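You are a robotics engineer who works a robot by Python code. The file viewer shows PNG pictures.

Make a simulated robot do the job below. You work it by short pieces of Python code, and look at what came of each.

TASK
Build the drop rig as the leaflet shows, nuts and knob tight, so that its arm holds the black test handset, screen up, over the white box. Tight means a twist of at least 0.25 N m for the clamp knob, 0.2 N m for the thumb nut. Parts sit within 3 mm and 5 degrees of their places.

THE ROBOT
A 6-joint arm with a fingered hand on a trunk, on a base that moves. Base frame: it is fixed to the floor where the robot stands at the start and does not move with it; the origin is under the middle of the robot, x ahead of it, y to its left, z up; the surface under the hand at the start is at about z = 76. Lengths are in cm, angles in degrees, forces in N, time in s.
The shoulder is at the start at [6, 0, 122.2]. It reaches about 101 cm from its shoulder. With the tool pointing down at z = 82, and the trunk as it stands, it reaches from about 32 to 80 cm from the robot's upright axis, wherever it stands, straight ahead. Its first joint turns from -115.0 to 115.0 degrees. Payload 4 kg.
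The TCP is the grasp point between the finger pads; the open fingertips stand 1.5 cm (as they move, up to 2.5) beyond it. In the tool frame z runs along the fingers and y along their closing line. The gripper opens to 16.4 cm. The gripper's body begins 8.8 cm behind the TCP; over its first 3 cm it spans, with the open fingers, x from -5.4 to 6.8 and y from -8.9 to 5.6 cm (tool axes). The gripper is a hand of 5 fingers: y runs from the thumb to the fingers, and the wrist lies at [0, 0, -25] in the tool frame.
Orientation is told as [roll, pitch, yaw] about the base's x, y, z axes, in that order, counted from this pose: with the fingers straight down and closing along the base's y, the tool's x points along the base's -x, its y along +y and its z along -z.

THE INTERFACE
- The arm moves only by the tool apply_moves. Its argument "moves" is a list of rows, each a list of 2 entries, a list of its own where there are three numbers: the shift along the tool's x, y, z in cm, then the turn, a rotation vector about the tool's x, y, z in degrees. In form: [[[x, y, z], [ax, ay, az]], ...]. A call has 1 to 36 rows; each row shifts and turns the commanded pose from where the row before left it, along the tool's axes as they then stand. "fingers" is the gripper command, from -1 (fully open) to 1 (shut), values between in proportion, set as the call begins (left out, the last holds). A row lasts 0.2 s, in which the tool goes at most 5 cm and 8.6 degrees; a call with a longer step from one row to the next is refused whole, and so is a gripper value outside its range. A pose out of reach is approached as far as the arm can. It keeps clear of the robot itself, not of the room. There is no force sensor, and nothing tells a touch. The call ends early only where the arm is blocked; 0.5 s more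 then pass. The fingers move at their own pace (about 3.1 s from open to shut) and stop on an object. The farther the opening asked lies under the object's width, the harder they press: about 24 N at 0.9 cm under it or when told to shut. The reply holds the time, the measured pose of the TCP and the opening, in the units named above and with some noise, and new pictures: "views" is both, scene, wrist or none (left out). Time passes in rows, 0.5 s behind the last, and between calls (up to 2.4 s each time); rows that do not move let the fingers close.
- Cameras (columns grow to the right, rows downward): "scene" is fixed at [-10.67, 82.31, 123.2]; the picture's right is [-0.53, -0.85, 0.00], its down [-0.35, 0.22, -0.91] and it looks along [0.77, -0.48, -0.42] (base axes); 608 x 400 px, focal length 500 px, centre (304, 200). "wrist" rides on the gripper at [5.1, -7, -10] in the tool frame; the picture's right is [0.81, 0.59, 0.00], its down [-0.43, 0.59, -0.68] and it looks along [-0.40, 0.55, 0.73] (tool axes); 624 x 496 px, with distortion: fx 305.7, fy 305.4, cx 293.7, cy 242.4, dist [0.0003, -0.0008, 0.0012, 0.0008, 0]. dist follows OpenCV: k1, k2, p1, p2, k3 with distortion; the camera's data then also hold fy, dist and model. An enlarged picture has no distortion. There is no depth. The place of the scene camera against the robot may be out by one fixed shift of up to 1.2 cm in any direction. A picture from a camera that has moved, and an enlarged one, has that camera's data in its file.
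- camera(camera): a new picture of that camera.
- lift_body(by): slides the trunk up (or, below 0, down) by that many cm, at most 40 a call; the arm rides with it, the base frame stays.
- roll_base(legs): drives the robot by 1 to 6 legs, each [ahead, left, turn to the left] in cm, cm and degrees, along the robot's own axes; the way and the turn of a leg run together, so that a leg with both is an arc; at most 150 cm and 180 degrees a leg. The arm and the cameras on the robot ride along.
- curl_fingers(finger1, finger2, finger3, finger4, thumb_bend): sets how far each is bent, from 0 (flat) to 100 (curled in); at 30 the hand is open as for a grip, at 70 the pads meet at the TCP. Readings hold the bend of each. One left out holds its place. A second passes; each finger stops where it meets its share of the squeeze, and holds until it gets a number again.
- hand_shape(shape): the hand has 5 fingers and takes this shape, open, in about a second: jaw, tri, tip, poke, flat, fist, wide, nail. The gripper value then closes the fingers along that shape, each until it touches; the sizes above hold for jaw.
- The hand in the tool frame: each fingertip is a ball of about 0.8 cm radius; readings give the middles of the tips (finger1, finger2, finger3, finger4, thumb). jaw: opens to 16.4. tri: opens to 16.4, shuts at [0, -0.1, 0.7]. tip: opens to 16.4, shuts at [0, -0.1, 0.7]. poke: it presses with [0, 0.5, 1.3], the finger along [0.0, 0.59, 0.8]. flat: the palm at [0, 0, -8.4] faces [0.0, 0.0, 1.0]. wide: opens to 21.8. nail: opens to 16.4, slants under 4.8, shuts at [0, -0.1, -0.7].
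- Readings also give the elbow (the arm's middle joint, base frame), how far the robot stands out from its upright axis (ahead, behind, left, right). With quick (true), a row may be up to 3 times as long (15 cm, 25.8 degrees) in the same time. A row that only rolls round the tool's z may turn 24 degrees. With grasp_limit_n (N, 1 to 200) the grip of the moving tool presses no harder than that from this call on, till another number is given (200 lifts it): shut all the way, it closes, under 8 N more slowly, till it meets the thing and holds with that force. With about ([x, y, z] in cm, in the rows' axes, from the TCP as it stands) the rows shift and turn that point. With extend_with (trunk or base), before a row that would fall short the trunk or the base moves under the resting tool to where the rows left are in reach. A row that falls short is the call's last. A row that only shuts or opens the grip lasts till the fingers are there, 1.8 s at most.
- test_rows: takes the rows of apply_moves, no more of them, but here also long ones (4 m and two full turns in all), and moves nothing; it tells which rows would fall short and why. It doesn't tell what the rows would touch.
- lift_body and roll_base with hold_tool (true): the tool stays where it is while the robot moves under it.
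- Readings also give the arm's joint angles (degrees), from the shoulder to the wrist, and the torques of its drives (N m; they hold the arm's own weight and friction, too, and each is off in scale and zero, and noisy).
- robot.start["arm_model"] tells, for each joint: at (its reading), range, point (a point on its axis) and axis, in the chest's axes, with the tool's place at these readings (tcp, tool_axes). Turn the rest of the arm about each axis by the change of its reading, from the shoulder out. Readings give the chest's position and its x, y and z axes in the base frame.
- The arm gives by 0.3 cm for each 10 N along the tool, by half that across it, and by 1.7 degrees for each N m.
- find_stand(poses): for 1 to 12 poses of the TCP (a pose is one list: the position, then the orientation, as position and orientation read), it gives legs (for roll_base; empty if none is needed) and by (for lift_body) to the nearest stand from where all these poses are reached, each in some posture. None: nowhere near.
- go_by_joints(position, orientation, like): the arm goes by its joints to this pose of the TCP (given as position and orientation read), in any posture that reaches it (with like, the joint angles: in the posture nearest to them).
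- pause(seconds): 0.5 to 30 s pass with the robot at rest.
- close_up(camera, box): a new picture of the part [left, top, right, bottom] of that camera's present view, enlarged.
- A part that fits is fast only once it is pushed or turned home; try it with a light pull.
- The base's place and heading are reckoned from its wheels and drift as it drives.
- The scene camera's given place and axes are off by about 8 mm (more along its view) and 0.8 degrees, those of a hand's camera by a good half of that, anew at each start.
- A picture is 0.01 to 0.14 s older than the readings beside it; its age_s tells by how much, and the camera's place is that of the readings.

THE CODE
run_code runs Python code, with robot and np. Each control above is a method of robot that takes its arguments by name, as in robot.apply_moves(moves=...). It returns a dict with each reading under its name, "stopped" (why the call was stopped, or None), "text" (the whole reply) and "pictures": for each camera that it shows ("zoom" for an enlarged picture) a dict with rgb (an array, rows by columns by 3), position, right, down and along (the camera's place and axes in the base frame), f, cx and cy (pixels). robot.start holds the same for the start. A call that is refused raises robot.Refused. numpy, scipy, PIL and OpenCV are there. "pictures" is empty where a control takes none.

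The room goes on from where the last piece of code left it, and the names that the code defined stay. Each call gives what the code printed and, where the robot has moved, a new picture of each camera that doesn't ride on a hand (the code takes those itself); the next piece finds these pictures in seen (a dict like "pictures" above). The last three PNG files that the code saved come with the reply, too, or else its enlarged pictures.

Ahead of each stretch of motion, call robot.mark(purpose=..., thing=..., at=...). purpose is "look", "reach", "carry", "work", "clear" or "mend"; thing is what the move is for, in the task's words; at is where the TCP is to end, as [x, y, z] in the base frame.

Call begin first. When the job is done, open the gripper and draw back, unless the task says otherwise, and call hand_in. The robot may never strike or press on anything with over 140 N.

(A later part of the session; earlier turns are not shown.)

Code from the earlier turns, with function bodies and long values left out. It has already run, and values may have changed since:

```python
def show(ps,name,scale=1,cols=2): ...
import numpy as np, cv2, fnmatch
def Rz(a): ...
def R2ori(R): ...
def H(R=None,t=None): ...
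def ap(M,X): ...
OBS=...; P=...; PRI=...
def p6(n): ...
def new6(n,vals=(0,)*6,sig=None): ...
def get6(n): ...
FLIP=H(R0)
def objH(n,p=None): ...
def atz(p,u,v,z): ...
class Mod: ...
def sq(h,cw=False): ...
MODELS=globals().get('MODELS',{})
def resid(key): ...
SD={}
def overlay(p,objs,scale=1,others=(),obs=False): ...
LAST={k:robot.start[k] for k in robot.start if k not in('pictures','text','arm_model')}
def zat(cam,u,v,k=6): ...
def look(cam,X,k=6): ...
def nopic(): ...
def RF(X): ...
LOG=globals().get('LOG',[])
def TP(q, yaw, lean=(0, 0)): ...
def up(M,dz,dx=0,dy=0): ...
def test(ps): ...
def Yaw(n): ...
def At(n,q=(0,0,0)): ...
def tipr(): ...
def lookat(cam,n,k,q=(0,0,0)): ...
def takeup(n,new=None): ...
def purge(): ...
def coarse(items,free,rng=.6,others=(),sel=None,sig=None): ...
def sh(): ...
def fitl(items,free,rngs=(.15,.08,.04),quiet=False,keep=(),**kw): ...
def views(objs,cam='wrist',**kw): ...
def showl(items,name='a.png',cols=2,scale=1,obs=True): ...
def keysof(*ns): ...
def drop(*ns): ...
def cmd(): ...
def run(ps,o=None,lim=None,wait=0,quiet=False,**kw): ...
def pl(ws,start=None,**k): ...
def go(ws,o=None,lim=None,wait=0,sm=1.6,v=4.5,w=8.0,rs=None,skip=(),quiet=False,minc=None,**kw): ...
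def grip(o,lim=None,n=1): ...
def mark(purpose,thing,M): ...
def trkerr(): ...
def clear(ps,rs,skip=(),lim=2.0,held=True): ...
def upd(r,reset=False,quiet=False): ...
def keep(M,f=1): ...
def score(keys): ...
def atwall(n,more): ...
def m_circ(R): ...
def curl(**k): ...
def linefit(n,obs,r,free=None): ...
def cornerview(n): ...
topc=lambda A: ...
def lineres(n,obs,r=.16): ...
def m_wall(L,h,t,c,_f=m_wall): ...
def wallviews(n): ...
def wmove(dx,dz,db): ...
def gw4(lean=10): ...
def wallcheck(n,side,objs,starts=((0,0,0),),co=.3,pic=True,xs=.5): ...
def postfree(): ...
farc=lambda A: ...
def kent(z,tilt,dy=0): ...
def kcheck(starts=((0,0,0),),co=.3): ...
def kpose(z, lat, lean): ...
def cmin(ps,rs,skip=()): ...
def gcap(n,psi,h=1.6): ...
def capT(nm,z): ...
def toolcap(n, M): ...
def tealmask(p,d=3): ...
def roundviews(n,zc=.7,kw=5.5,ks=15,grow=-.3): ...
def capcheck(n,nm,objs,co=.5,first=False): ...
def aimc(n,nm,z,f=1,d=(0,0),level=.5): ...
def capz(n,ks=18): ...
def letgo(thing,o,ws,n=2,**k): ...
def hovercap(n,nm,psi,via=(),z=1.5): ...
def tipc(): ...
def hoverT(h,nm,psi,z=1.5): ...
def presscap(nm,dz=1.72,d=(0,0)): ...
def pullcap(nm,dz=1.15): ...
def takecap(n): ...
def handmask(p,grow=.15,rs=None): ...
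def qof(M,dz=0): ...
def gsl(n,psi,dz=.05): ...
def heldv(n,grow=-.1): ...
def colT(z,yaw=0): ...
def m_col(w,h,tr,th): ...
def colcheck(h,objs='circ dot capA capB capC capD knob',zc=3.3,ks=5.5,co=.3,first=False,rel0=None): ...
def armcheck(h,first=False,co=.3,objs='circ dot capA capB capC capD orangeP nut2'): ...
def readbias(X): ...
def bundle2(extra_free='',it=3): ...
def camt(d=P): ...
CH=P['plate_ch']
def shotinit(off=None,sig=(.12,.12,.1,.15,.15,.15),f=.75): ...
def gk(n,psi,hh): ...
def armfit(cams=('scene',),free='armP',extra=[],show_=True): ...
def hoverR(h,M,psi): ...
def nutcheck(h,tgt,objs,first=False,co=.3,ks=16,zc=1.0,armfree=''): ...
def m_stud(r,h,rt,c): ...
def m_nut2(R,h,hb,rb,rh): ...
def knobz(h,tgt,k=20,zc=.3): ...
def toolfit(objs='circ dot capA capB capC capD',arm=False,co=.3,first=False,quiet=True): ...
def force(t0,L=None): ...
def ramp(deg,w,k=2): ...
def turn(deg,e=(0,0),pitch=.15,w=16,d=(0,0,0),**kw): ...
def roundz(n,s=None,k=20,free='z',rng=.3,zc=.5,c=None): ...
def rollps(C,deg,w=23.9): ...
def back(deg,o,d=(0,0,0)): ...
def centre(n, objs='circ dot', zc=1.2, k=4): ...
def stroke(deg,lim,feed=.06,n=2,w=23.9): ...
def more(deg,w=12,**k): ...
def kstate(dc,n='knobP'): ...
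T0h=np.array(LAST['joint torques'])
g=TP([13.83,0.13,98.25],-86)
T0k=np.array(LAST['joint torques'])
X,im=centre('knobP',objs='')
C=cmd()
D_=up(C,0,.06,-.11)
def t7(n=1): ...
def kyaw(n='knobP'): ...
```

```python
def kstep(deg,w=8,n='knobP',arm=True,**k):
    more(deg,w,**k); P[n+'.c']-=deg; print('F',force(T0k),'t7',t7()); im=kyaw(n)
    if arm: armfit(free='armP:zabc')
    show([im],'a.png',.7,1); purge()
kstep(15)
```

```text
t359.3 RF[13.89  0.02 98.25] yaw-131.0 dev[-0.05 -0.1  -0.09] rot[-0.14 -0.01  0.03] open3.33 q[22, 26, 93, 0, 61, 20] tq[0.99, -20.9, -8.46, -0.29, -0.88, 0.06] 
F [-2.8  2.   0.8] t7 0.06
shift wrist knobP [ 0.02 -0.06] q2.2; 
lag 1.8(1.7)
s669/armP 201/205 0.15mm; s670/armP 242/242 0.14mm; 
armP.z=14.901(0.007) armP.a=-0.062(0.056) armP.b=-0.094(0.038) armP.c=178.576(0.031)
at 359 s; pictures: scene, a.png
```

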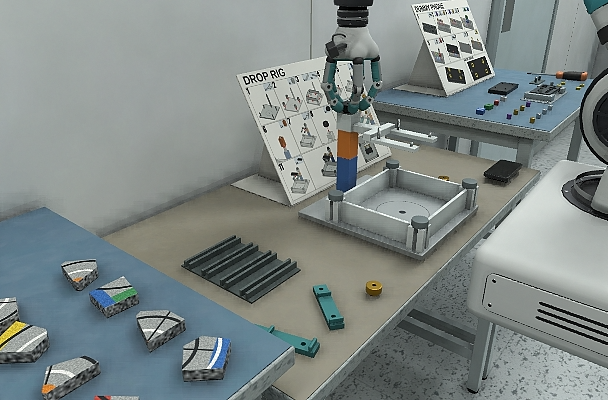

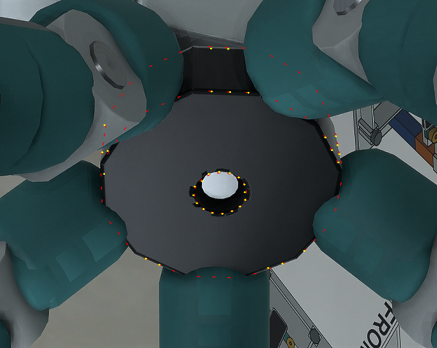

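```python
def rigcheck(apply=False):
    v=get6('rig').copy(); it=[(lookat('scene',n,6,(0,0,-1)),n) for n in ('capA','capB','capC','capD')]; it+=[(p,'rig') for p,n in it[:3]]+[(lookat('scene','circ',6),'circ')]
    fitl(it,'rig:xyc',rngs=(.15,.08,.04),thr=.8,quiet=True); d=get6('rig')-v; print('rig moved',(Rz(-P['rig.c'])@d[:3]).round(3),round(d[5],3),[round(SD['rig.'+k],3) for k in 'xyc'])
    for p,n in it: OBS.pop((p['id'],n),None)
    if not apply:
        for k,x in zip(p6('rig'),v): P[k]=x
    return it
it=rigcheck(); 
for n in ('blueP','orangeP'):
    s=lookat('scene',n,6,(0,0,4 if n=='blueP' else 3)); fitl([(s,n)],n+':xc',rngs=(.15,.08,.04)); drop(n)
nopic()
```

```text
rig moved [ 0.007 -0.026  0.   ] 0.005 [np.float64(0.005), np.float64(0.005), np.float64(0.019)]
s676/blueP 84/85 0.07mm; 
blueP.x=13.865(0.007) blueP.c=0.921(0.276)
s677/orangeP 71/71 0.18mm; 
orangeP.x=13.900(0.008) orangeP.c=0.457(0.340)
at 359 s; pictures: z.png
```

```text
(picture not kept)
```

```python
kstep(16,16)
```

```text
t360.2 RF[13.89  0.02 98.25] yaw-147.0 dev[-0.02 -0.09 -0.1 ] rot[-0.11  0.17  0.43] open3.33 q[22, 26, 93, 0, 61, 36] tq[1.98, -21.64, -9.91, -0.71, -2.37, 0.18] 
F [-7.2  5.6  2. ] t7 0.18
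shift wrist knobP [ 0.01 -0.05] q2.1; 
lag -0.3(1.6)
s679/armP 205/205 0.13mm; s680/armP 242/242 0.15mm; 
armP.z=14.895(0.007) armP.a=-0.067(0.056) armP.b=-0.068(0.037) armP.c=178.364(0.031)
at 360 s; pictures: scene, a.png
```

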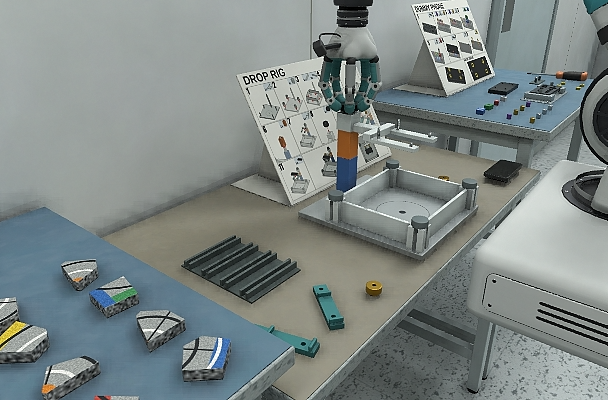

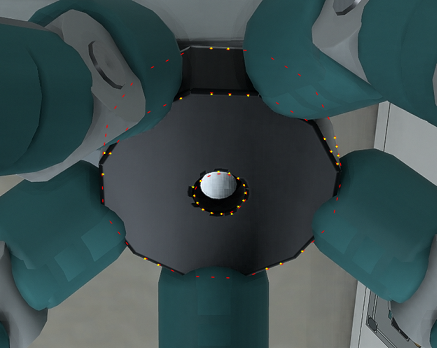

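```python
C=cmd(); ps=[up(M,0,-.14*min(i,1),.12*min(i,1)) for i,M in enumerate(rollps(C,22,8))]; run(ps); P['knobP.c']-=22
print('F',force(T0k),'t7',t7()); im=kyaw(); armfit(free='armP:zabc'); show([im],'a.png',.7,1); purge()
```

```text
t361.6 RF[13.75  0.14 98.25] yaw-169.0 dev[ 0.03 -0.22 -0.06] rot[0.18 0.14 0.73] open3.33 q[22, 26, 93, 0, 61, 58] tq[1.37, -22.88, -8.94, -0.16, -0.63, 0.28] 
F [-1.8  1.6 -2.3] t7 0.28
shift wrist knobP [-0.09  0.01] q2.3; 
lag 1.1(1.7)
s682/armP 200/206 0.14mm; s683/armP 235/243 0.14mm; 
armP.z=14.892(0.007) armP.a=-0.133(0.057) armP.b=-0.084(0.039) armP.c=178.081(0.031)
at 362 s; pictures: scene, a.png
```

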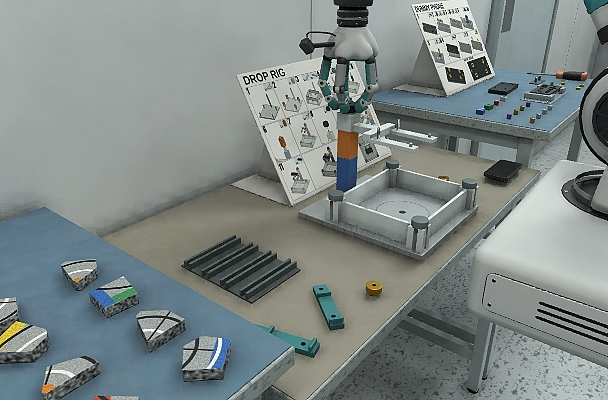

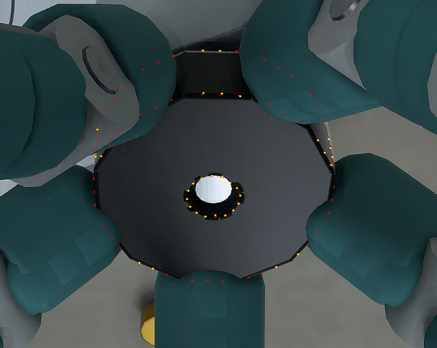

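```python
mark('mend','fork arm',cmd()); run(rollps(cmd(),-3,3)); print('F',force(T0k),'t7',t7()); im=kyaw(); armfit(free='armP:zabc'); nopic()
```

```text
t362.3 RF[13.75  0.14 98.25] yaw-166.0 dev[ 0.04 -0.21 -0.06] rot[0.02 0.32 0.23] open3.33 q[22, 26, 93, 0, 61, 55] tq[1.21, -22.19, -9.35, -0.45, -0.37, 0.21] 
F [-1.   1.9 -2.9] t7 0.21
shift wrist knobP [-0.09  0.01] q2.2; 
lag -1.7(2.1)
s685/armP 201/206 0.14mm; s686/armP 237/243 0.15mm; 
armP.z=14.893(0.007) armP.a=-0.082(0.056) armP.b=-0.077(0.038) armP.c=178.081(0.030)
at 362 s; pictures: scene, z.png
```

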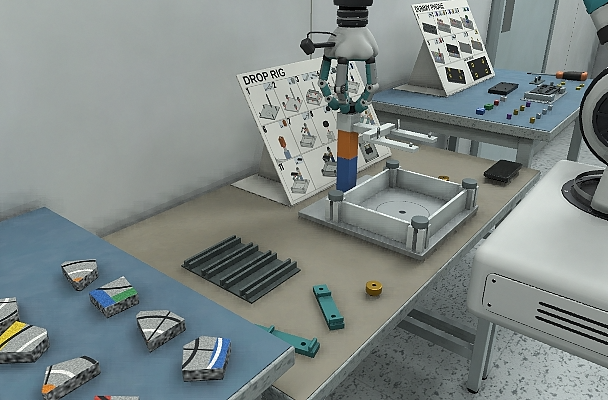

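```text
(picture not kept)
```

```python
armfit(free='armP:xzabc')
run(rollps(cmd(),-76,16)); P['knobP.c']+=66; print('F',force(T0k),'t7',t7()); im=kyaw(); print(P['knobP.c']); armfit(free='armP:xzabc'); show([im],'a.png',.7,1)
```

```text
s687/armP 200/206 0.15mm; s688/armP 238/243 0.16mm; 
armP.x=13.914(0.007) armP.z=14.894(0.007) armP.a=-0.083(0.057) armP.b=-0.064(0.042) armP.c=178.022(0.054)
t363.9 RF[13.75  0.14 98.25] yaw-90.0 dev[-0.07 -0.88 -0.04] rot[ 0.1  -0.4   0.03] open3.34 q[22, 25, 93, 0, 61, -21] tq[-5.07, -22.25, -7.11, 2.35, 1.4, -0.17] 
F [  1.  -11.4  -4.5] t7 -0.17
shift wrist knobP [ 0.12 -0.1 ] q1.8; 
lag 4.3(1.6)
-1368.5977913111842
s690/armP 202/205 0.15mm; s691/armP 241/242 0.15mm; 
armP.x=13.927(0.007) armP.z=14.911(0.007) armP.a=-0.185(0.057) armP.b=-0.115(0.042) armP.c=178.669(0.054)
at 364 s; pictures: scene, a.png
```

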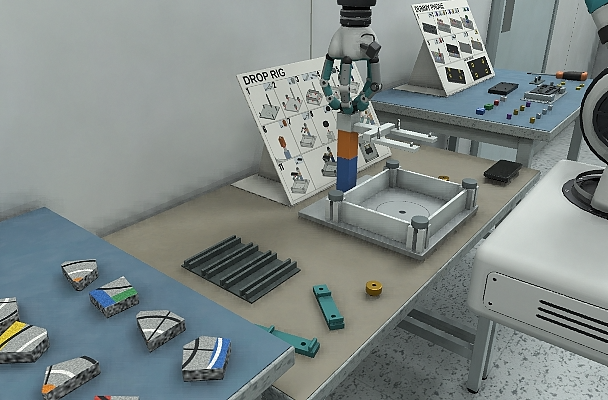

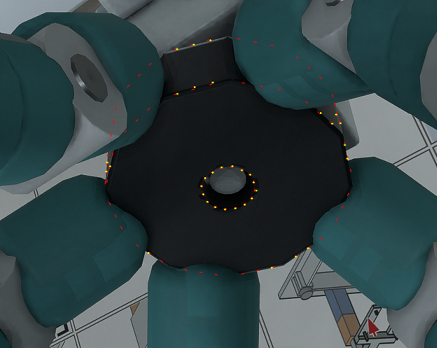

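```python
for L in LOG[-7:]: print(L['shot'],L['dv'].round(2),L['dr'].round(2),L['joint angles'],np.array(L['fingertips'])[:,:2].round(2).tolist(),L['bend'],L['chest position'])
print(tipc()); it=rigcheck(); trkerr()
a=look('scene',colT(CH+4)[:3,3],4); b=zat('wrist',312,248,1); show([a['rgb'],b['rgb']],'a.png',1,2)
```

```text
162 [-0.04 -0.19 -0.02] [-0.09 -0.11 -0.07] [21.4, 25.5, 0.0, 93.4, -0.2, 60.9, -24.4] [[3.3, -1.09], [2.12, 2.84], [-2.03, 2.87], [-3.3, -1.15], [-0.05, -3.47]] [57.0, 57.0, 57.0, 57.0, 56.0] [8.08, 21.32, 109.13]
163 [-0.04 -0.13 -0.08] [0.04 0.31 0.43] [21.5, 25.8, 0.0, 92.8, -0.1, 61.5, 4.9] [[2.29, -0.97], [1.49, 1.87], [-1.36, 2.08], [-2.28, -0.46], [-0.03, -2.27]] [62.0, 62.0, 63.0, 63.0, 62.0] [8.05, 21.31, 109.13]
164 [-0.05 -0.1  -0.09] [-0.14 -0.01  0.03] [21.5, 25.6, 0.0, 93.2, -0.2, 61.1, 20.3] [[2.29, -0.97], [1.49, 1.87], [-1.36, 2.08], [-2.33, -0.55], [-0.01, -2.31]] [62.0, 62.0, 63.0, 63.0, 62.0] [8.05, 21.34, 109.13]
165 [-0.02 -0.09 -0.1 ] [-0.11  0.17  0.43] [21.5, 25.9, 0.0, 92.9, -0.1, 61.4, 36.0] [[2.29, -0.97], [1.49, 1.87], [-1.36, 2.08], [-2.33, -0.55], [0.04, -2.26]] [62.0, 62.0, 63.0, 63.0, 62.0] [7.97, 21.42, 109.18]
166 [ 0.03 -0.22 -0.06] [0.18 0.14 0.73] [21.5, 25.6, 0.0, 93.2, 0.1, 61.2, 57.5] [[2.41, -0.87], [1.5, 2.0], [-1.29, 2.04], [-2.17, -0.57], [0.07, -2.26]] [62.0, 62.0, 63.0, 63.0, 62.0] [8.12, 21.36, 109.29]
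167 [ 0.04 -0.21 -0.06] [0.02 0.32 0.23] [21.5, 25.7, 0.0, 93.1, 0.1, 61.4, 55.0] [[2.47, -0.83], [1.41, 1.98], [-1.47, 1.95], [-2.23, -0.65], [0.07, -2.26]] [62.0, 62.0, 63.0, 63.0, 62.0] [8.12, 21.37, 109.29]
168 [-0.07 -0.88 -0.04] [ 0.1  -0.4   0.03] [22.0, 25.4, 0.0, 93.4, 0.2, 60.8, -21.4] [[2.61, -1.0], [1.79, 2.18], [-1.16, 1.89], [-1.72, -0.24], [0.0, -2.06]] [60.0, 60.0, 64.0, 67.0, 62.0] [8.24, 21.12, 109.12]
(array([0.561, 0.217]), np.float64(2.3544121623012826))
rig moved [ 0.007 -0.026  0.   ] 0.005 [np.float64(0.005), np.float64(0.005), np.float64(0.019)]
true-cmd [-0.024 -0.743 -0.159] [ 0.1  -0.25 -0.06] true-read [ 0.05  0.14 -0.12] [-0.    0.15 -0.09]
at 364 s; pictures: a.png
```

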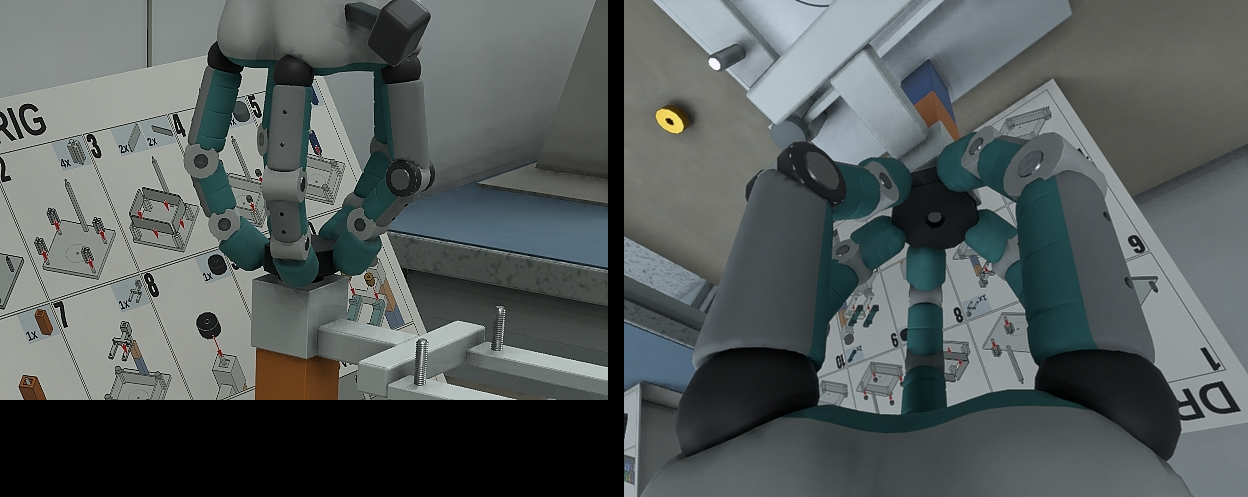

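```python
C=cmd(); g=TP([13.86,0.12,95.87],-91.2); mark('mend','fork arm',g)
ps=[C,C]+pl([up(g,2.2),(g,.9)],sm=1.2); run(ps,o=6.4); T0h=np.array(LAST['joint torques']); armfit(free='armP:xzabc')
C=cmd(); run([C]*5+rollps(C,-5.5,1.5),o=0,lim=14,wait=1); print('F',force(T0h),tipc())
ia=armfit(free='armP:xzabc'); nopic()
```

```text
t366.5 RF[13.86  0.12 95.87] yaw-91.2 dev[ 0.08 -0.23  0.02] rot[ 0.1  -0.    0.13] open6.49 q[22, 27, 94, 0, 58, -20] tq[0.98, -20.6, -7.55, -0.1, -0.14, -0.07] 
s699/armP 181/205 0.17mm; s700/armP 234/242 0.13mm; 
armP.x=13.929(0.008) armP.z=14.922(0.008) armP.a=-0.137(0.058) armP.b=-0.144(0.047) armP.c=178.493(0.057)
t370.4 RF[13.86  0.12 95.87] yaw-85.7 dev[ 0.13 -0.2  -0.01] rot[ 0.21 -0.08 -0.07] open3.43 q[22, 27, 94, 0, 58, -25] tq[2.41, -21.92, -6.12, -1.07, 1.84, -0.35] 
F [ 8.2  0.7 -4.7] (array([-0.092,  0.122]), np.float64(2.4896079026104947))
s701/armP 154/202 0.17mm; s702/armP 198/243 0.19mm; 
armP.x=13.785(0.009) armP.z=14.900(0.010) armP.a=0.110(0.062) armP.b=0.851(0.059) armP.c=178.390(0.077)
at 370 s; pictures: scene, z.png
```

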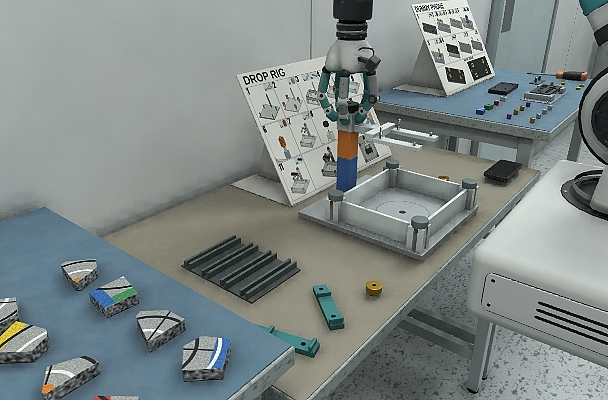

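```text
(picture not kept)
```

```python
def armyaw(cs=(178.5,179.7,181,182.3),free='armP:xzabc'):
    it=[]
    for q in ((2.5,0,1),(12,0,1)):
        s=lookat('scene','armP',5,q); tealmask(s); it.append((s,'armP'))
    best=None
    for c in cs:
        drop('armP')
        for k,v in zip(p6('armP'),(13.92,-.02,14.91,-.07,-.1,c)): P[k]=v
        ks=fitl(it,free,rngs=(.2,.12,.07,.04),thr=.8,quiet=True); sc=sum((abs(resid(k)*OBS[k]['sc'])<.03).sum() for k in ks)
        if best is None or sc>best[0]: best=(sc,get6('armP'))
    for k,v in zip(p6('armP'),best[1]): P[k]=v
    fitl(it,free,rngs=(.05,.04),thr=.8); return it
ia=armyaw(); showl(ia,cols=2,scale=1)
```

```text
s703/armP 200/235 0.16mm; s704/armP 230/259 0.15mm; 
armP.x=13.884(0.008) armP.z=14.916(0.010) armP.a=-0.002(0.064) armP.b=-0.151(0.057) armP.c=181.163(0.062)
at 370 s; pictures: a.png
```

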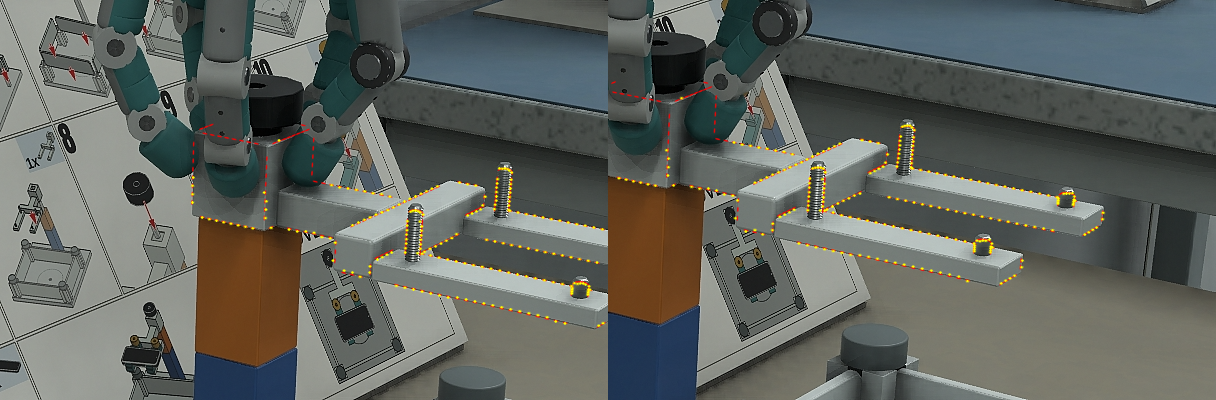

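```python
C=cmd(); run([C,up(C,0,.2,0)@H(Rz(-.7)),up(C,0,.2,0)@H(Rz(-1.3))],wait=1); print('F',force(T0h),tipc())
ia=armyaw((181,182,183)); nopic()
```

```text
t371.3 RF[14.06  0.12 95.87] yaw-84.4 dev[ 0.12 -0.21  0.07] rot[ 0.2   0.02 -0.57] open3.46 q[22, 28, 94, 0, 59, -26] tq[1.42, -22.22, -8.6, -0.74, 0.09, -0.35] 
F [ 1.4  1.6 -3.5] (array([-0.068,  0.115]), np.float64(2.4967651652441827))
s705/armP 200/234 0.17mm; s706/armP 231/257 0.14mm; 
armP.x=13.897(0.008) armP.z=14.918(0.011) armP.a=-0.028(0.064) armP.b=-0.176(0.057) armP.c=181.749(0.063)
at 371 s; pictures: scene, z.png
```

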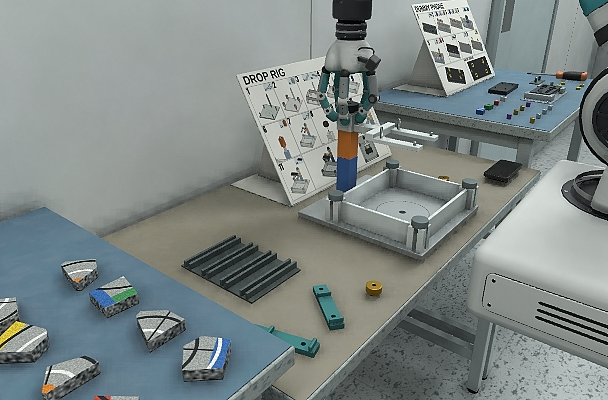

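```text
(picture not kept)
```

```python
grip(5.6,n=2); ia=armyaw((180.5,181.5)); nopic()
```

```text
t372.9 RF[14.06  0.12 95.87] yaw-84.4 dev[ 0.11 -0.24  0.09] rot[ 0.21 -0.08 -0.07] open5.65 q[22, 28, 94, 0, 59, -26] tq[0.56, -20.48, -7.32, -0.16, -0.02, -0.04] 
s707/armP 202/234 0.17mm; s708/armP 232/256 0.16mm; 
armP.x=13.897(0.008) armP.z=14.922(0.010) armP.a=-0.094(0.064) armP.b=-0.148(0.055) armP.c=180.576(0.062)
at 373 s; pictures: scene, z.png
```

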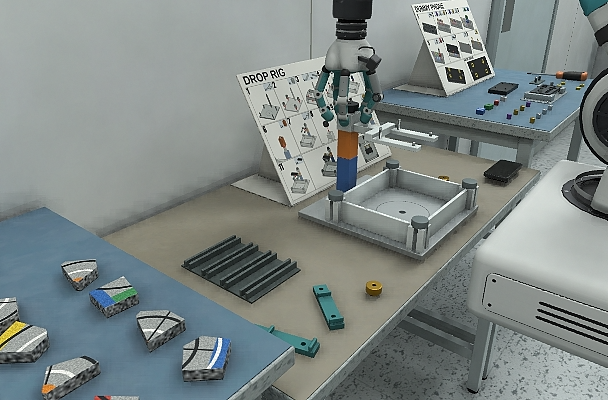

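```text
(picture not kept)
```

```python
C=up(cmd(),0,-.1,0); B_=C@H(Rz(4.8)); run([cmd(),B_,B_,B_,B_]+rollps(B_,-6.4,1.6),o=0,lim=14,wait=1); print('F',force(T0h),tipc())
ia=armyaw((181,182,183)); nopic()
```

```text
t375.6 RF[13.96  0.12 95.87] yaw-82.8 dev[ 0.06 -0.13 -0.11] rot[-0.19 -0.12 -0.37] open3.66 q[21, 27, 94, 0, 58, -27] tq[-0.2, -20.86, -7.24, 0.1, 0.44, -0.24] 
F [ 1.5 -2.  -1.4] (array([-0.095,  0.135]), np.float64(2.511023741887144))
s709/armP 197/233 0.14mm; s710/armP 229/257 0.14mm; 
armP.x=13.908(0.008) armP.z=14.913(0.011) armP.a=-0.079(0.064) armP.b=-0.144(0.057) armP.c=182.271(0.062)
at 376 s; pictures: scene, z.png
```

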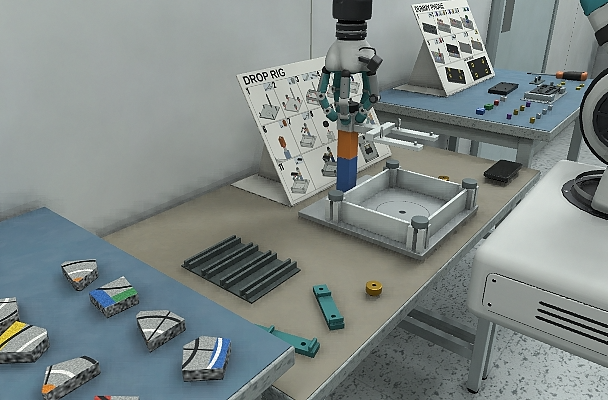

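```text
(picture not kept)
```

```python
C=cmd(); g=TP([13.86,0.05,98.25],-72); mark('reach','clamp knob',g)
run([C,C]+pl([(g,1.0)],sm=1.2),o=5.4); T0k=np.array(LAST['joint torques'])
X,im=centre('knobP',objs=''); ia=armyaw((180.5,181.5)); show([im],'a.png',.7,1)
```

```text
t378.3 RF[13.86  0.05 98.25] yaw-72.0 dev[ 0.04 -0.18  0.08] rot[-0.13  0.06  0.23] open5.44 q[21, 26, 93, 0, 61, -39] tq[0.9, -20.34, -7.35, -0.21, 0.07, -0.06] 
shift wrist knobP [-0.06  0.05] q2.3; 
shift wrist knobP [-0.05  0.05] q3.0; 
shift wrist knobP [-0.05  0.05] q2.5; 
w711/knobP 74/75 0.06mm; 
s174.x=-0.051(0.015) s174.y=0.039(0.005) s174.z=-0.058(0.019) s174.a=-0.120(0.141) s174.b=0.116(0.137) s174.c=0.095(0.150) knobP.c=-1370.858(0.953)
axis-part [-0.072  0.103  1.028]
s712/armP 229/234 0.16mm; s713/armP 249/256 0.15mm; 
armP.x=13.903(0.007) armP.z=14.917(0.007) armP.a=-0.110(0.062) armP.b=-0.112(0.044) armP.c=181.447(0.058)
at 378 s; pictures: scene, a.png
```

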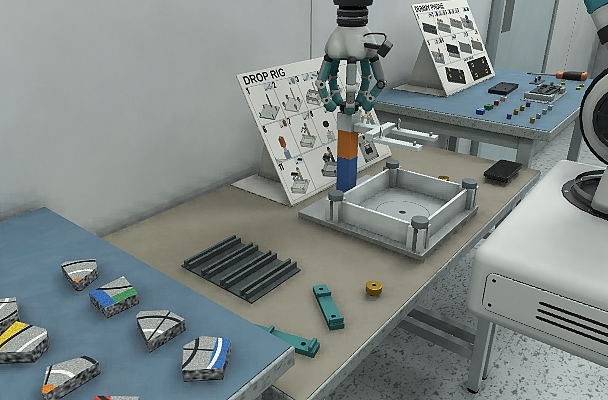

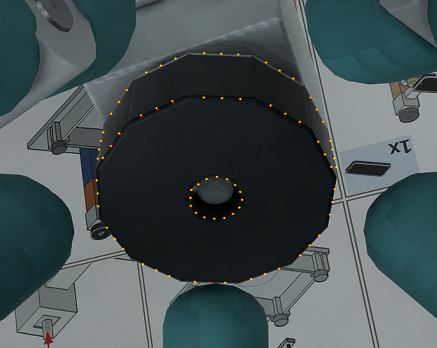

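```python
C=cmd(); D_=up(C,0,.04,-.06); mark('work','clamp knob',D_)
run([C,D_,D_,D_,D_]+rollps(D_,50,13),o=0,lim=18); P['knobP.c']-=45
print('F',force(T0k),'t7',t7(),tipc()); im=kyaw(); print(P['knobP.c']); armyaw((179.5,180.5)); show([im],'a.png',.7,1); purge()
```

```text
t381.3 RF[13.9  -0.01 98.25] yaw-122.0 dev[-0.13 -0.26  0.  ] rot[0.02 0.22 0.63] open3.34 q[22, 26, 93, 0, 62, 10] tq[0.07, -21.77, -9.33, 0.48, -0.86, 0.32] 
F [-4.1 -1.  -1.5] t7 0.32 (array([0.233, 0.061]), np.float64(2.38209697669731))
shift wrist knobP [ 0.03 -0.01] q2.3; 
lag -0.4(1.6)
-1416.2826754288944
s715/armP 223/234 0.15mm; s716/armP 249/256 0.17mm; 
armP.x=13.897(0.008) armP.z=14.901(0.008) armP.a=-0.084(0.062) armP.b=-0.034(0.047) armP.c=180.510(0.058)
at 381 s; pictures: scene, a.png
```

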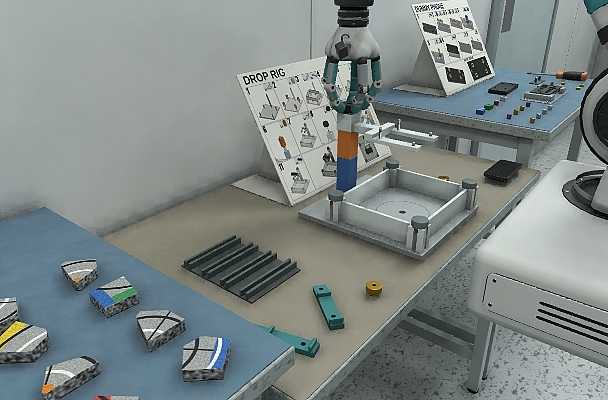

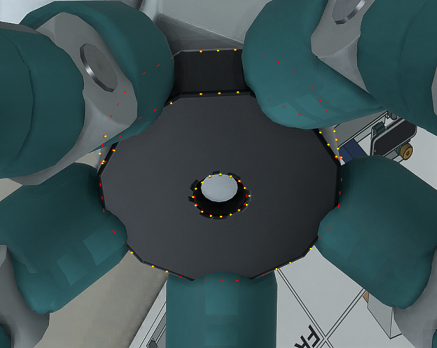

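```python
C=cmd(); ps=[up(M,0,-.12*min(i,1),0) for i,M in enumerate(rollps(C,26,9))]; run(ps); P['knobP.c']-=24
print('F',force(T0k),'t7',t7(),tipc()); im=kyaw(); print(P['knobP.c']); armyaw((179.5,180.5)); show([im],'a.png',.7,1); purge()
```

```text
t382.7 RF[13.78 -0.01 98.25] yaw-148.0 dev[-0.06 -0.35 -0.09] rot[ 0.05 -0.08  0.93] open3.28 q[22, 26, 93, 0, 61, 36] tq[0.16, -22.06, -9.51, 0.44, -1.4, 0.66] 
F [-5.7 -0.2 -0.6] t7 0.66 (array([0.233, 0.061]), np.float64(2.38209697669731))
shift wrist knobP [-0.02  0.03] q1.9; 
lag 1.2(1.9)
-1439.1032212714713
s718/armP 234/235 0.13mm; s719/armP 254/256 0.14mm; 
armP.x=13.901(0.008) armP.z=14.892(0.007) armP.a=-0.043(0.062) armP.b=0.010(0.043) armP.c=180.090(0.057)
at 383 s; pictures: scene, a.png
```

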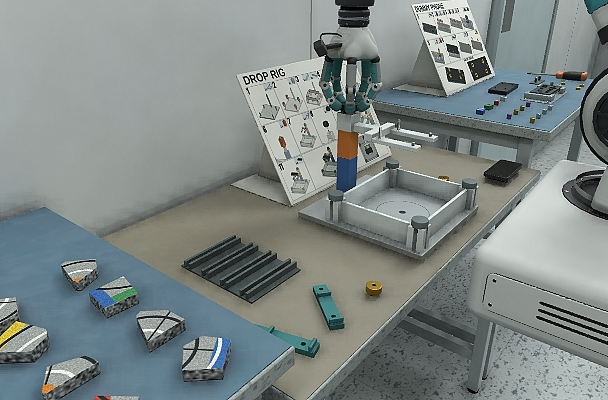

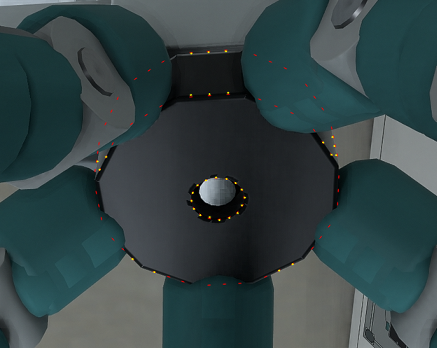

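```python
def m_arm2(w,h,hw,nw,nh,x1,x2,hy,pw,ph,x3,sx,sy,sh,px,pz,sr,st,pr,pt):
    m=Mod(); m.prism([sq(w/2),sq(hw/2,True)],0,h,n=8,nv=8)
    m.box(w/2-.1,x1,-nw/2,nw/2,0,nh,n=[10,1],nv=1,r=.1,wv=0,crease=False)
    m.box(x1,x2,-hy,hy,0,nh,n=[3,16],nv=3,r=.1,crease=False)
    for s in (-1,1):
        m.box(x2,x3,s*sy-pw/2,s*sy+pw/2,0,ph,n=[20,4],nv=2,r=.07,crease=False)
        for x,r,rt,hh,nv in ((sx,sr,st,sh,10),(px,pr,pt,pz,4)):
            m.cyl(x,s*sy,r,ph,ph+hh-.14,n=12,nv=nv,r=0,wb=0,wt=0,wv=1); m.ring(x,s*sy,rt,ph+hh,1,14,w=1)
    return m
drop('armP','arm')
for k,v in dict(sr=.29,st=.2,pr=.3,pt=.2,sh=2.2,pz=.68).items(): P['arm_'+k]=v
MODELS['arm']=(m_arm2,MODELS['arm'][1]+['arm_sr','arm_st','arm_pr','arm_pt'])
zs=[(lookat('scene','armP',20,q),'armP') for q in ((9.56,-3.55,2.0),(9.56,3.55,2.0),(16.5,-3.55,1.0),(16.5,3.55,1.0))]
showl(zs,cols=2,scale=1,obs=False)
```

```text
at 383 s; pictures: a.png
```

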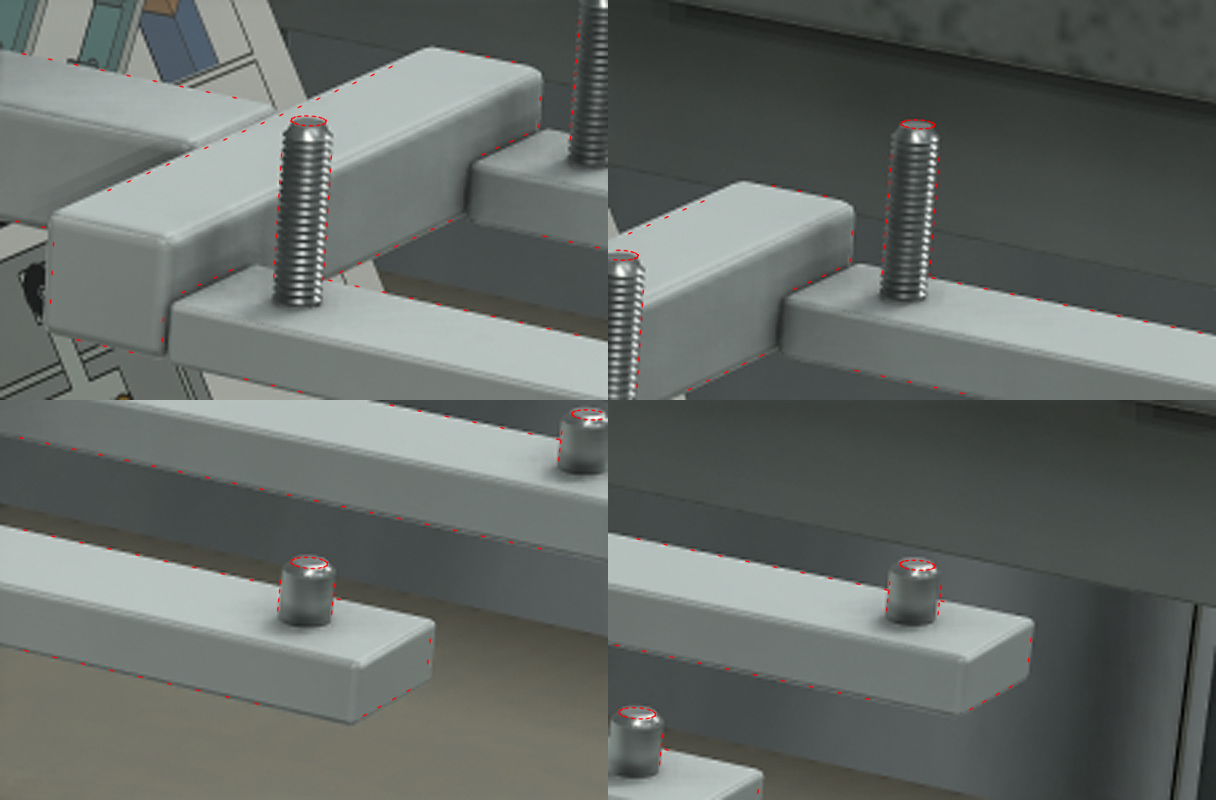

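```python
C=cmd(); print(clear([C,C],[11.9,9,9,11.9,9],lim=3,held=False))
mark('clear','clamp knob',up(C,3)); upd(robot.hand_shape(shape='tri')); print(tipr())
shotinit(); it=views('circ dot capA capB capC capD'); print([n for p,n in it])
w2=lookat('wrist','knobP',3.5,(0,0,1.2)); tealmask(w2); it.append((w2,'knobP'))
coarse([(w2,'knobP')],sh()+':xy',.4); fitl(it,sh()+' knobP:c',rngs=(.15,.1,.06,.04),thr=.7); trkerr()
i1=roundz('knobP')
aw=[(lookat('wrist','armP',3,q),'armP') for q in ((1,0,2.5),(8.5,3,1),(8.5,-3,1))]
zs=[(lookat('scene','armP',k,q),'armP') for k,q in ((6,(2.5,0,1)),(6,(12,0,1)),(14,(9.56,0,1.8)),(14,(16.5,0,1.0)))]
for p,n in aw+zs: tealmask(p)
ADIM='arm_sh arm_pz arm_sx arm_sy arm_px arm_sr arm_pr arm_ph arm_pw arm_x3 arm_x2 arm_x1 arm_hy arm_nh'
for k in ADIM.split(): PRI[k]=(P[k],.04)
fitl(aw+zs+it,'armP '+sh()+' '+ADIM,rngs=(.1,.06,.04,.03),thr=.8); trkerr(); drop('knobP')
showl(aw+zs[2:]+[it[-1]],cols=3,scale=.7); purge()
```

```text
rows 1 clear {}
{}
t383.6 RF[13.78 -0.01 98.25] yaw-148.0 dev[ 0.18 -0.2   0.17] rot[-0.03 -0.14  0.13] open15.49 q[22, 26, 93, 0, 61, 37] tq[0.87, -20.65, -7.3, -0.14, -0.16, 0.01] 
[11.255  8.305  8.579 10.891  8.65 ]
['circ', 'capD']
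shift wrist knobP [-0.03  0.  ] q3.1; 
w724/circ 43/44 0.04mm; w725/capD 40/41 0.07mm; w726/knobP 74/75 0.08mm; 
s177.x=0.121(0.007) s177.y=-0.002(0.013) s177.z=-0.022(0.017) s177.a=0.017(0.023) s177.b=-0.262(0.023) s177.c=0.078(0.035) knobP.c=-1438.680(1.058)
true-cmd [ 0.113 -0.042 -0.023] [-0.07 -0.25  0.08] true-read [-0.06  0.16 -0.19] [-0.04 -0.11 -0.05]
shift scene knobP [ 0.01 -0.01] q2.5; 
s727/knobP 47/108 0.09mm; 
knobP.z=18.430(0.005)
w728/armP 50/67 0.14mm; w729/armP 23/135 0.13mm; w730/armP 6/98 0.16mm; s731/armP 216/228 0.12mm; s732/armP 274/283 0.11mm; s733/armP 146/146 0.08mm; s734/armP 102/102 0.05mm; w724/circ 42/44 0.01mm; w725/capD 39/39 0.12mm; w726/knobP 65/75 0.11mm; 
armP.x=13.914(0.006) armP.y=-0.025(0.011) armP.z=14.885(0.009) armP.a=0.144(0.070) armP.b=-0.036(0.048) armP.c=180.834(0.093) s177.x=0.138(0.007) s177.y=-0.044(0.012) s177.z=-0.070(0.016) s177.a=0.041(0.023) s177.b=-0.222(0.023) s177.c=0.004(0.034) arm_sh=2.190(0.006) arm_pz=0.712(0.007) arm_sx=9.526(0.008) arm_sy=3.602(0.013) arm_px=16.467(0.010) arm_sr=0.259(0.003) arm_pr=0.294(0.005) arm_ph=0.750(0.008) arm_pw=2.019(0.023) arm_x3=17.642(0.013) arm_x2=8.324(0.010) arm_x1=6.661(0.013) arm_hy=4.473(0.015) arm_nh=1.571(0.008)
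true-cmd [ 0.115 -0.088 -0.07 ] [-0.03 -0.22  0.  ] true-read [-0.06  0.11 -0.24] [-0.   -0.08 -0.13]
at 384 s; pictures: scene, a.png
```

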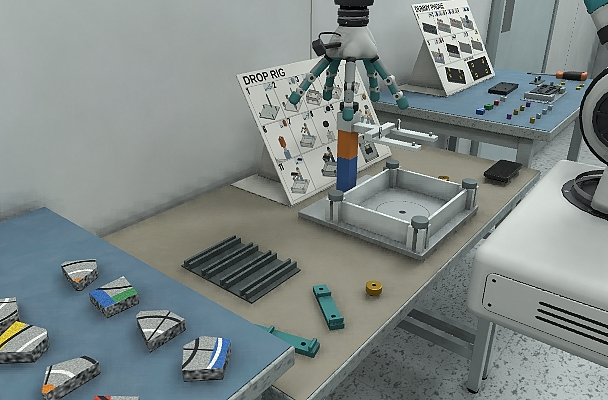

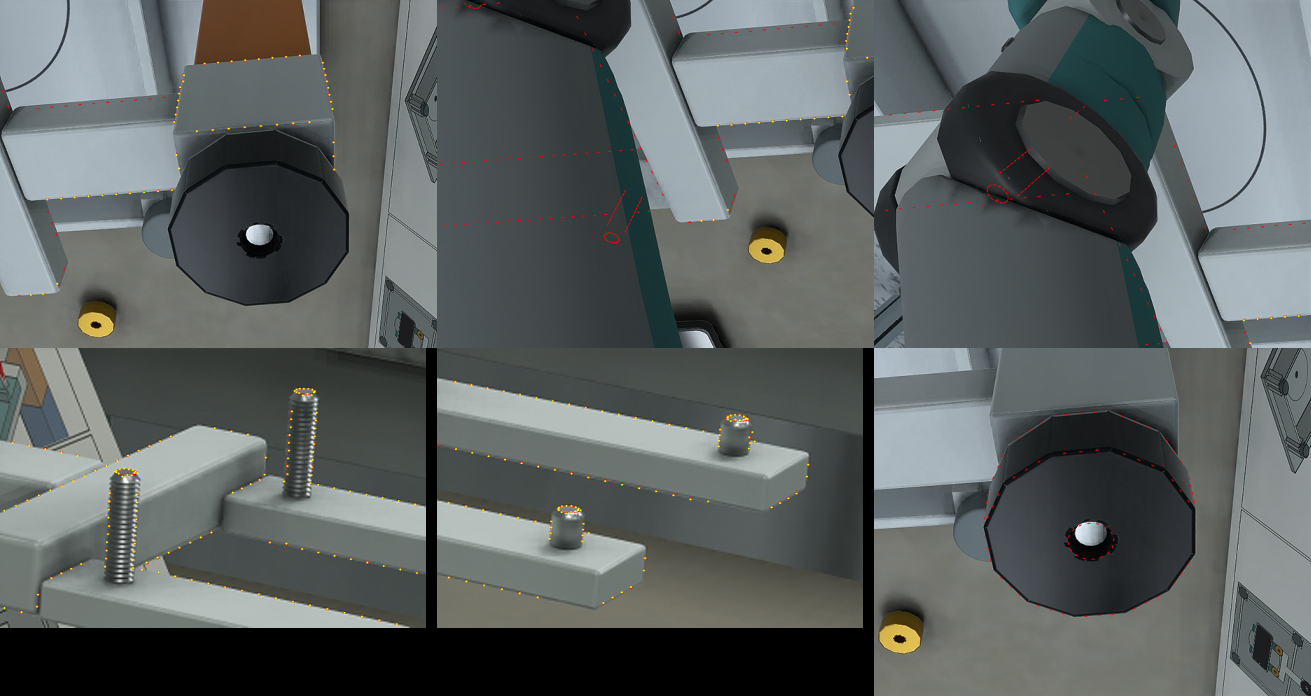

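```python
def grail(n,off,xg=4.4,hh=1.72): return TP([*At(n,(xg,0,0))[:2],P['table.z']+hh],Yaw(n)+off)
def tri_(r): return [11.9,r,r,11.9,r]
print(Yaw('rail1'),Yaw('rail2'))
for n in ('rail2','rail1'):
    for off in (0,180):
        g=grail(n,off); print(n,off,round(Yaw(n)+off),qof(g)[0],end=' '); clear([up(g,10),g],tri_(3.2),skip=('table',n),lim=2.5,held=False)
def railT(s,z=0): return objH('armP')@H(None,[P['arm_sx'],s*P['arm_sy'],P['arm_ph']+z])
for s,off in ((-1,0),(1,180)):
    T=railT(s)@H(Rz(off),[4.4,0,1.72])@FLIP; print(RF(T[:3,3]),R2ori(T[:3,:3])[2]-P['rig.c'],qof(T)[0],end=' '); clear([up(T,5),T],tri_(3.2),lim=2.5,held=False)
a=look('scene',ap(objH('rail2'),[4,0,1]),4); show([overlay(a,['rail2','rail1'],1,[])],'a.png',1,1)
```

```text
141.9365613514496 -164.81712212060665
rail2 0 -165 [-35, 29, 127, 0, 24, 111] rows 1 clear {'bluetable': (0.79, 0.3, 6), 'puzzle': (1.97, 1.0, 59), 'rail1': (1.38, 1.0, 19)}
rail2 180 15 [-35, 29, 127, 0, 24, -69] rows 1 clear {'bluetable': (1.73, 0.7, 17), 'rack': (2.34, 1.0, 27)}
rail1 0 142 [-23, 25, 136, 0, 19, 152] rows 1 clear {'rack': (0.63, 1.0, 6), 'nut1': (1.75, 1.0, 12), 'rail2': (1.96, 1.0, 27)}
rail1 180 322 [-23, 25, 136, 0, 19, -28] rows 1 clear {'nut1': (2.11, 1.0, 33)}
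[-0.065  3.367 94.89 ] -179.16653164763784 [24, 8, 123, 0, 49, 66] rows 1 clear {'armP': (0.92, 1.0, 13)}
[ 0.04  -3.835 94.872] 0.8334683523621429 [32, 13, 117, 0, 50, -122] rows 1 clear {'armP': (0.92, 1.0, 20)}
at 384 s; pictures: a.png
```

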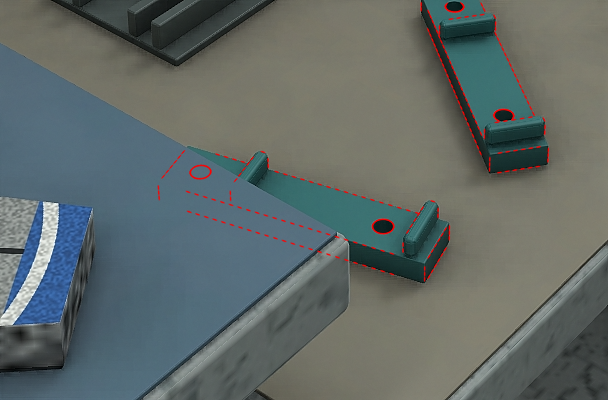

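```python
print(RF(atz(a,345,236,85.8)),RF(atz(a,5,48,85.8)))
C=cmd(); g=grail('rail2',0)
ws=[up(C,3.2,0,1.5),TP([4,25,98],-157),up(g,10,0,-3),up(g,5,0,-1.2),(up(g,2.9),1.4)]
ps=pl(ws); c=clear(ps,tri_(3.3),lim=2.5); c2=clear(ps[:6],tri_(8.5),lim=2.5); t=test(ps+[g])
assert 'every row' in t and min(x[0] for x in c.values())>.7
mark('reach','teal rail',g); go(ws,o=4.8,lim=14)
shotinit(); it=[(lookat('wrist','rail2',3,q),'rail2') for q in ((1,0,.5),(7.5,0,.5))]+views('rail1 nut1 capB'); print([n for p,n in it],tipr())
coarse(it[:3],sh()+':xy',.5); fitl(it,sh()+' rail2:xyc rail1:xyc',keep=keysof('rail1','rail2'),thr=.8); trkerr(); print(At('rail2'),Yaw('rail2'))
f=zat('wrist',312,248,1); show([overlay(p,[n],1,[],True) for p,n in it]+[f['rgb']],'a.png',.6,3); purge()
```

```text
[-14.323  51.403  85.8  ] [-0.814 51.488 85.8  ]
rows 16 clear {'bluetable': (0.79, 16.0, 6), 'rig': (1.37, 1.3, 20), 'rail2': (1.86, 16.0, 13), 'armP': (1.03, 0.0, 34), 'knobP': (-0.09, 0.0, 34)}
rows 5 clear {'knobP': (1.56, 2.7, 20)}
every row is in reach
fingertips at the last pose, as now bent (base frame): [[43.8, 65.4, 78.5], [45.1, 53.3, 76.8], [36.6, 47.4, 76.9], [26.0, 52.9, 78.0], [31.7, 63.5, 76.9]]
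Traceback (most recent call last):
  File "code203", line 5, in <module>
    assert 'every row' in t and min(x[0] for x in c.values())>.7
           ^^^^^^^^^^^^^^^^^^^^^^^^^^^^^^^^^^^^^^^^^^^^^^^^^^^^^
AssertionError
at 384 s; pictures: scene
```

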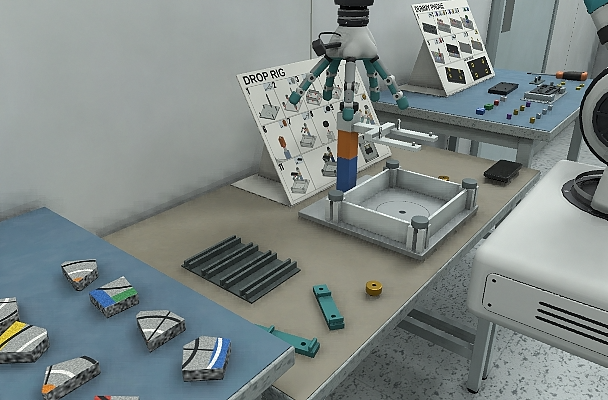

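```python
ws[0]=up(C,4.2,0,1.0); ps=pl(ws)
for r,k in ((8.5,slice(0,4)),(7,slice(2,6)),(5,slice(4,9)),(3.3,slice(5,None))): clear(ps[k],tri_(r),lim=2.5)
mark('reach','teal rail',g); go(ws,o=4.8,lim=14)
shotinit(); it=[(lookat('wrist','rail2',3,q),'rail2') for q in ((1,0,.5),(7.5,0,.5))]+views('rail1 nut1 capB'); print([n for p,n in it],tipr())
coarse(it[:3],sh()+':xy',.5); fitl(it,sh()+' rail2:xyc rail1:xyc',keep=keysof('rail1','rail2'),thr=.8); trkerr(); print(At('rail2'),Yaw('rail2'))
f=zat('wrist',312,248,1); show([overlay(p,[n],1,[],True) for p,n in it]+[f['rgb']],'a.png',.6,3); purge()
```

```text
rows 3 clear {'knobP': (2.32, 3.0, 20)}
rows 3 clear {'knobP': (2.23, 0.7, 20)}
rows 4 clear {}
rows 11 clear {'bluetable': (0.79, 11.0, 6), 'rail2': (1.86, 11.0, 13)}
t388.0 RF[-5.9  43.1  80.53] yaw-164.8 dev[ 0.15 -0.44 -0.14] rot[-0.19 -0.05 -0.05] open4.83 q[-34, 25, 128, 0, 27, 110] tq[0.79, -16.06, -4.51, -0.07, 0.02, -0.1] 
['rail2', 'rail2', 'rail1', 'nut1'] [11.789  3.124  3.167 11.752  3.14 ]
shift wrist rail2 [-0.07  0.  ] q3.5; shift wrist rail2 [-0.09  0.02] q3.0; shift wrist rail1 [-0.09  0.05] q3.3; 
w736/rail2 106/121 0.04mm; w737/rail2 77/102 0.04mm; w738/rail1 54/138 0.03mm; w739/nut1 54/98 0.12mm; 
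s178.x=0.395(0.008) s178.y=-0.302(0.007) s178.z=-0.167(0.012) s178.a=-0.167(0.040) s178.b=-0.156(0.087) s178.c=-0.031(0.029) rail2.x=40.395(0.005) rail2.y=58.911(0.004) rail2.c=-145.137(0.048) rail1.x=44.009(0.003) rail1.y=45.938(0.004) rail1.c=161.557(0.044)
true-cmd [ 0.272 -0.416 -0.167] [-0.21 -0.09 -0.03] true-read [ 0.12  0.03 -0.02] [-0.02 -0.04  0.02]
[-1.656 44.254 75.914] -164.75586941806534
at 388 s; pictures: scene, a.png
```

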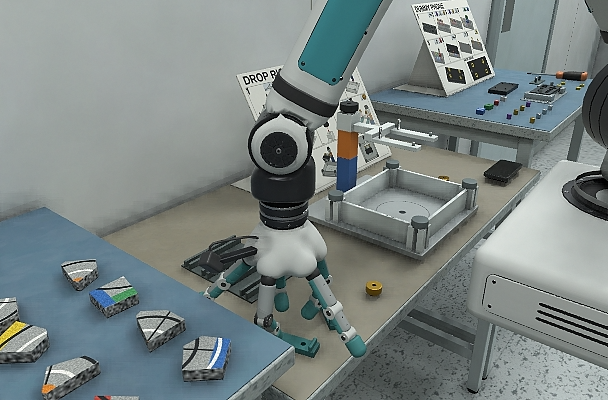

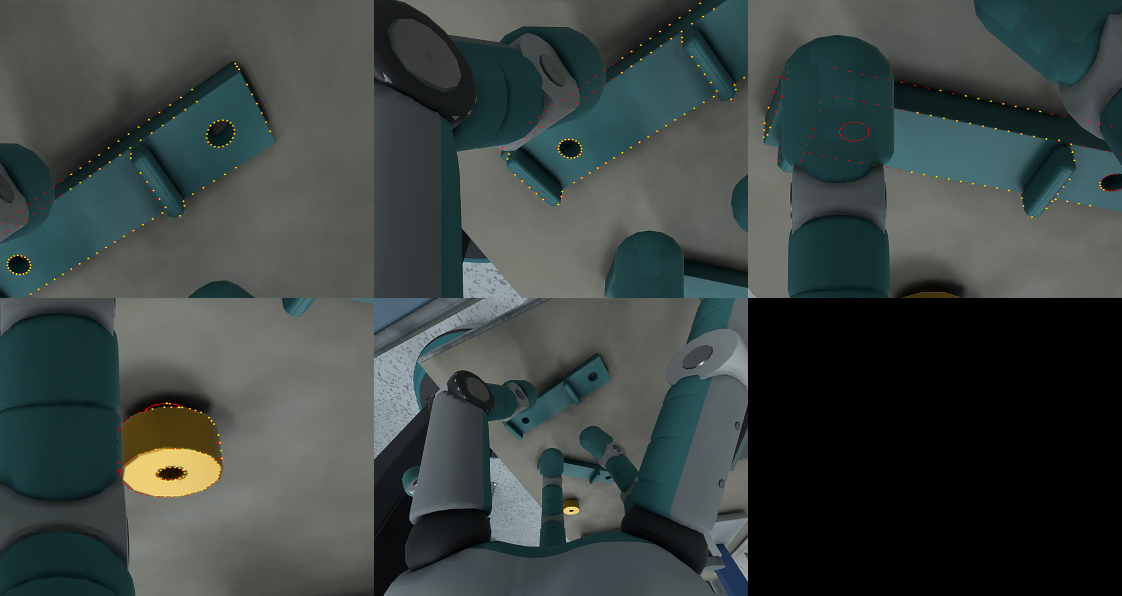

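```python
g=grail('rail2',0,hh=1.76)
go([(keep(g,.8),1.3)],sm=1,rs=tri_(3.2)); grip(0,lim=12,n=3); print(tipr(),LAST['fingertips'])
h=takeup('rail2'); print(get6(h).round(2))
def railviews(h,cam='wrist'):
    if cam=='wrist': return [(lookat('wrist',h,3,q),h) for q in ((1,0,.5),(7.5,0,.5))]
    return [(lookat('scene',h,7,(4,0,.5)),h)]
hw=railviews(h); v=get6(h); new6(h,v,sig=(.3,.3,.1,3,3,3)); fitl(hw,h,rngs=(.25,.15,.08,.04),thr=.8); showl(hw,cols=2,scale=.8); drop(h)
```

```text
rows 4 clear {'table': (0.3, 4.0, 13), 'bluetable': (0.45, 4.0, 6), 'puzzle': (1.73, 4.0, 59), 'rail1': (1.63, 4.0, 19), 'rail2': (0.2, 4.0, 13)}
t389.2 RF[-6.12 43.43 77.84] yaw-164.7 dev[-0.03 -0.4  -0.16] rot[-0.36 -0.13 -0.03] open4.83 q[-35, 29, 128, 0, 24, 111] tq[0.96, -17.72, -3.63, -0.06, -0.24, -0.11] 
t391.7 RF[-6.12 43.43 77.84] yaw-164.7 dev[ 0.11 -0.39  0.3 ] rot[-0.26 -0.1  -0.13] open2.01 q[-35, 28, 128, 0, 24, 110] tq[0.61, -14.66, -3.17, -0.02, -0.39, -0.11] 
[10.708  1.295  1.324 10.104  1.53 ] [[10.19, -3.29, -0.15], [0.65, 1.12, 0.56], [-0.78, 1.07, 0.48], [-9.62, -3.09, 0.23], [-0.03, -1.53, 0.35]]
[-4.37 -0.09 -1.76 -0.04 -0.01  0.01]
w741/rail2h 37/104 0.15mm; w742/rail2h 27/96 0.15mm; 
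rail2h.x=-4.409(0.009) rail2h.y=-0.156(0.026) rail2h.z=-1.917(0.039) rail2h.a=-8.621(0.887) rail2h.b=-1.274(0.377) rail2h.c=-0.919(0.304)
at 392 s; pictures: scene, a.png
```

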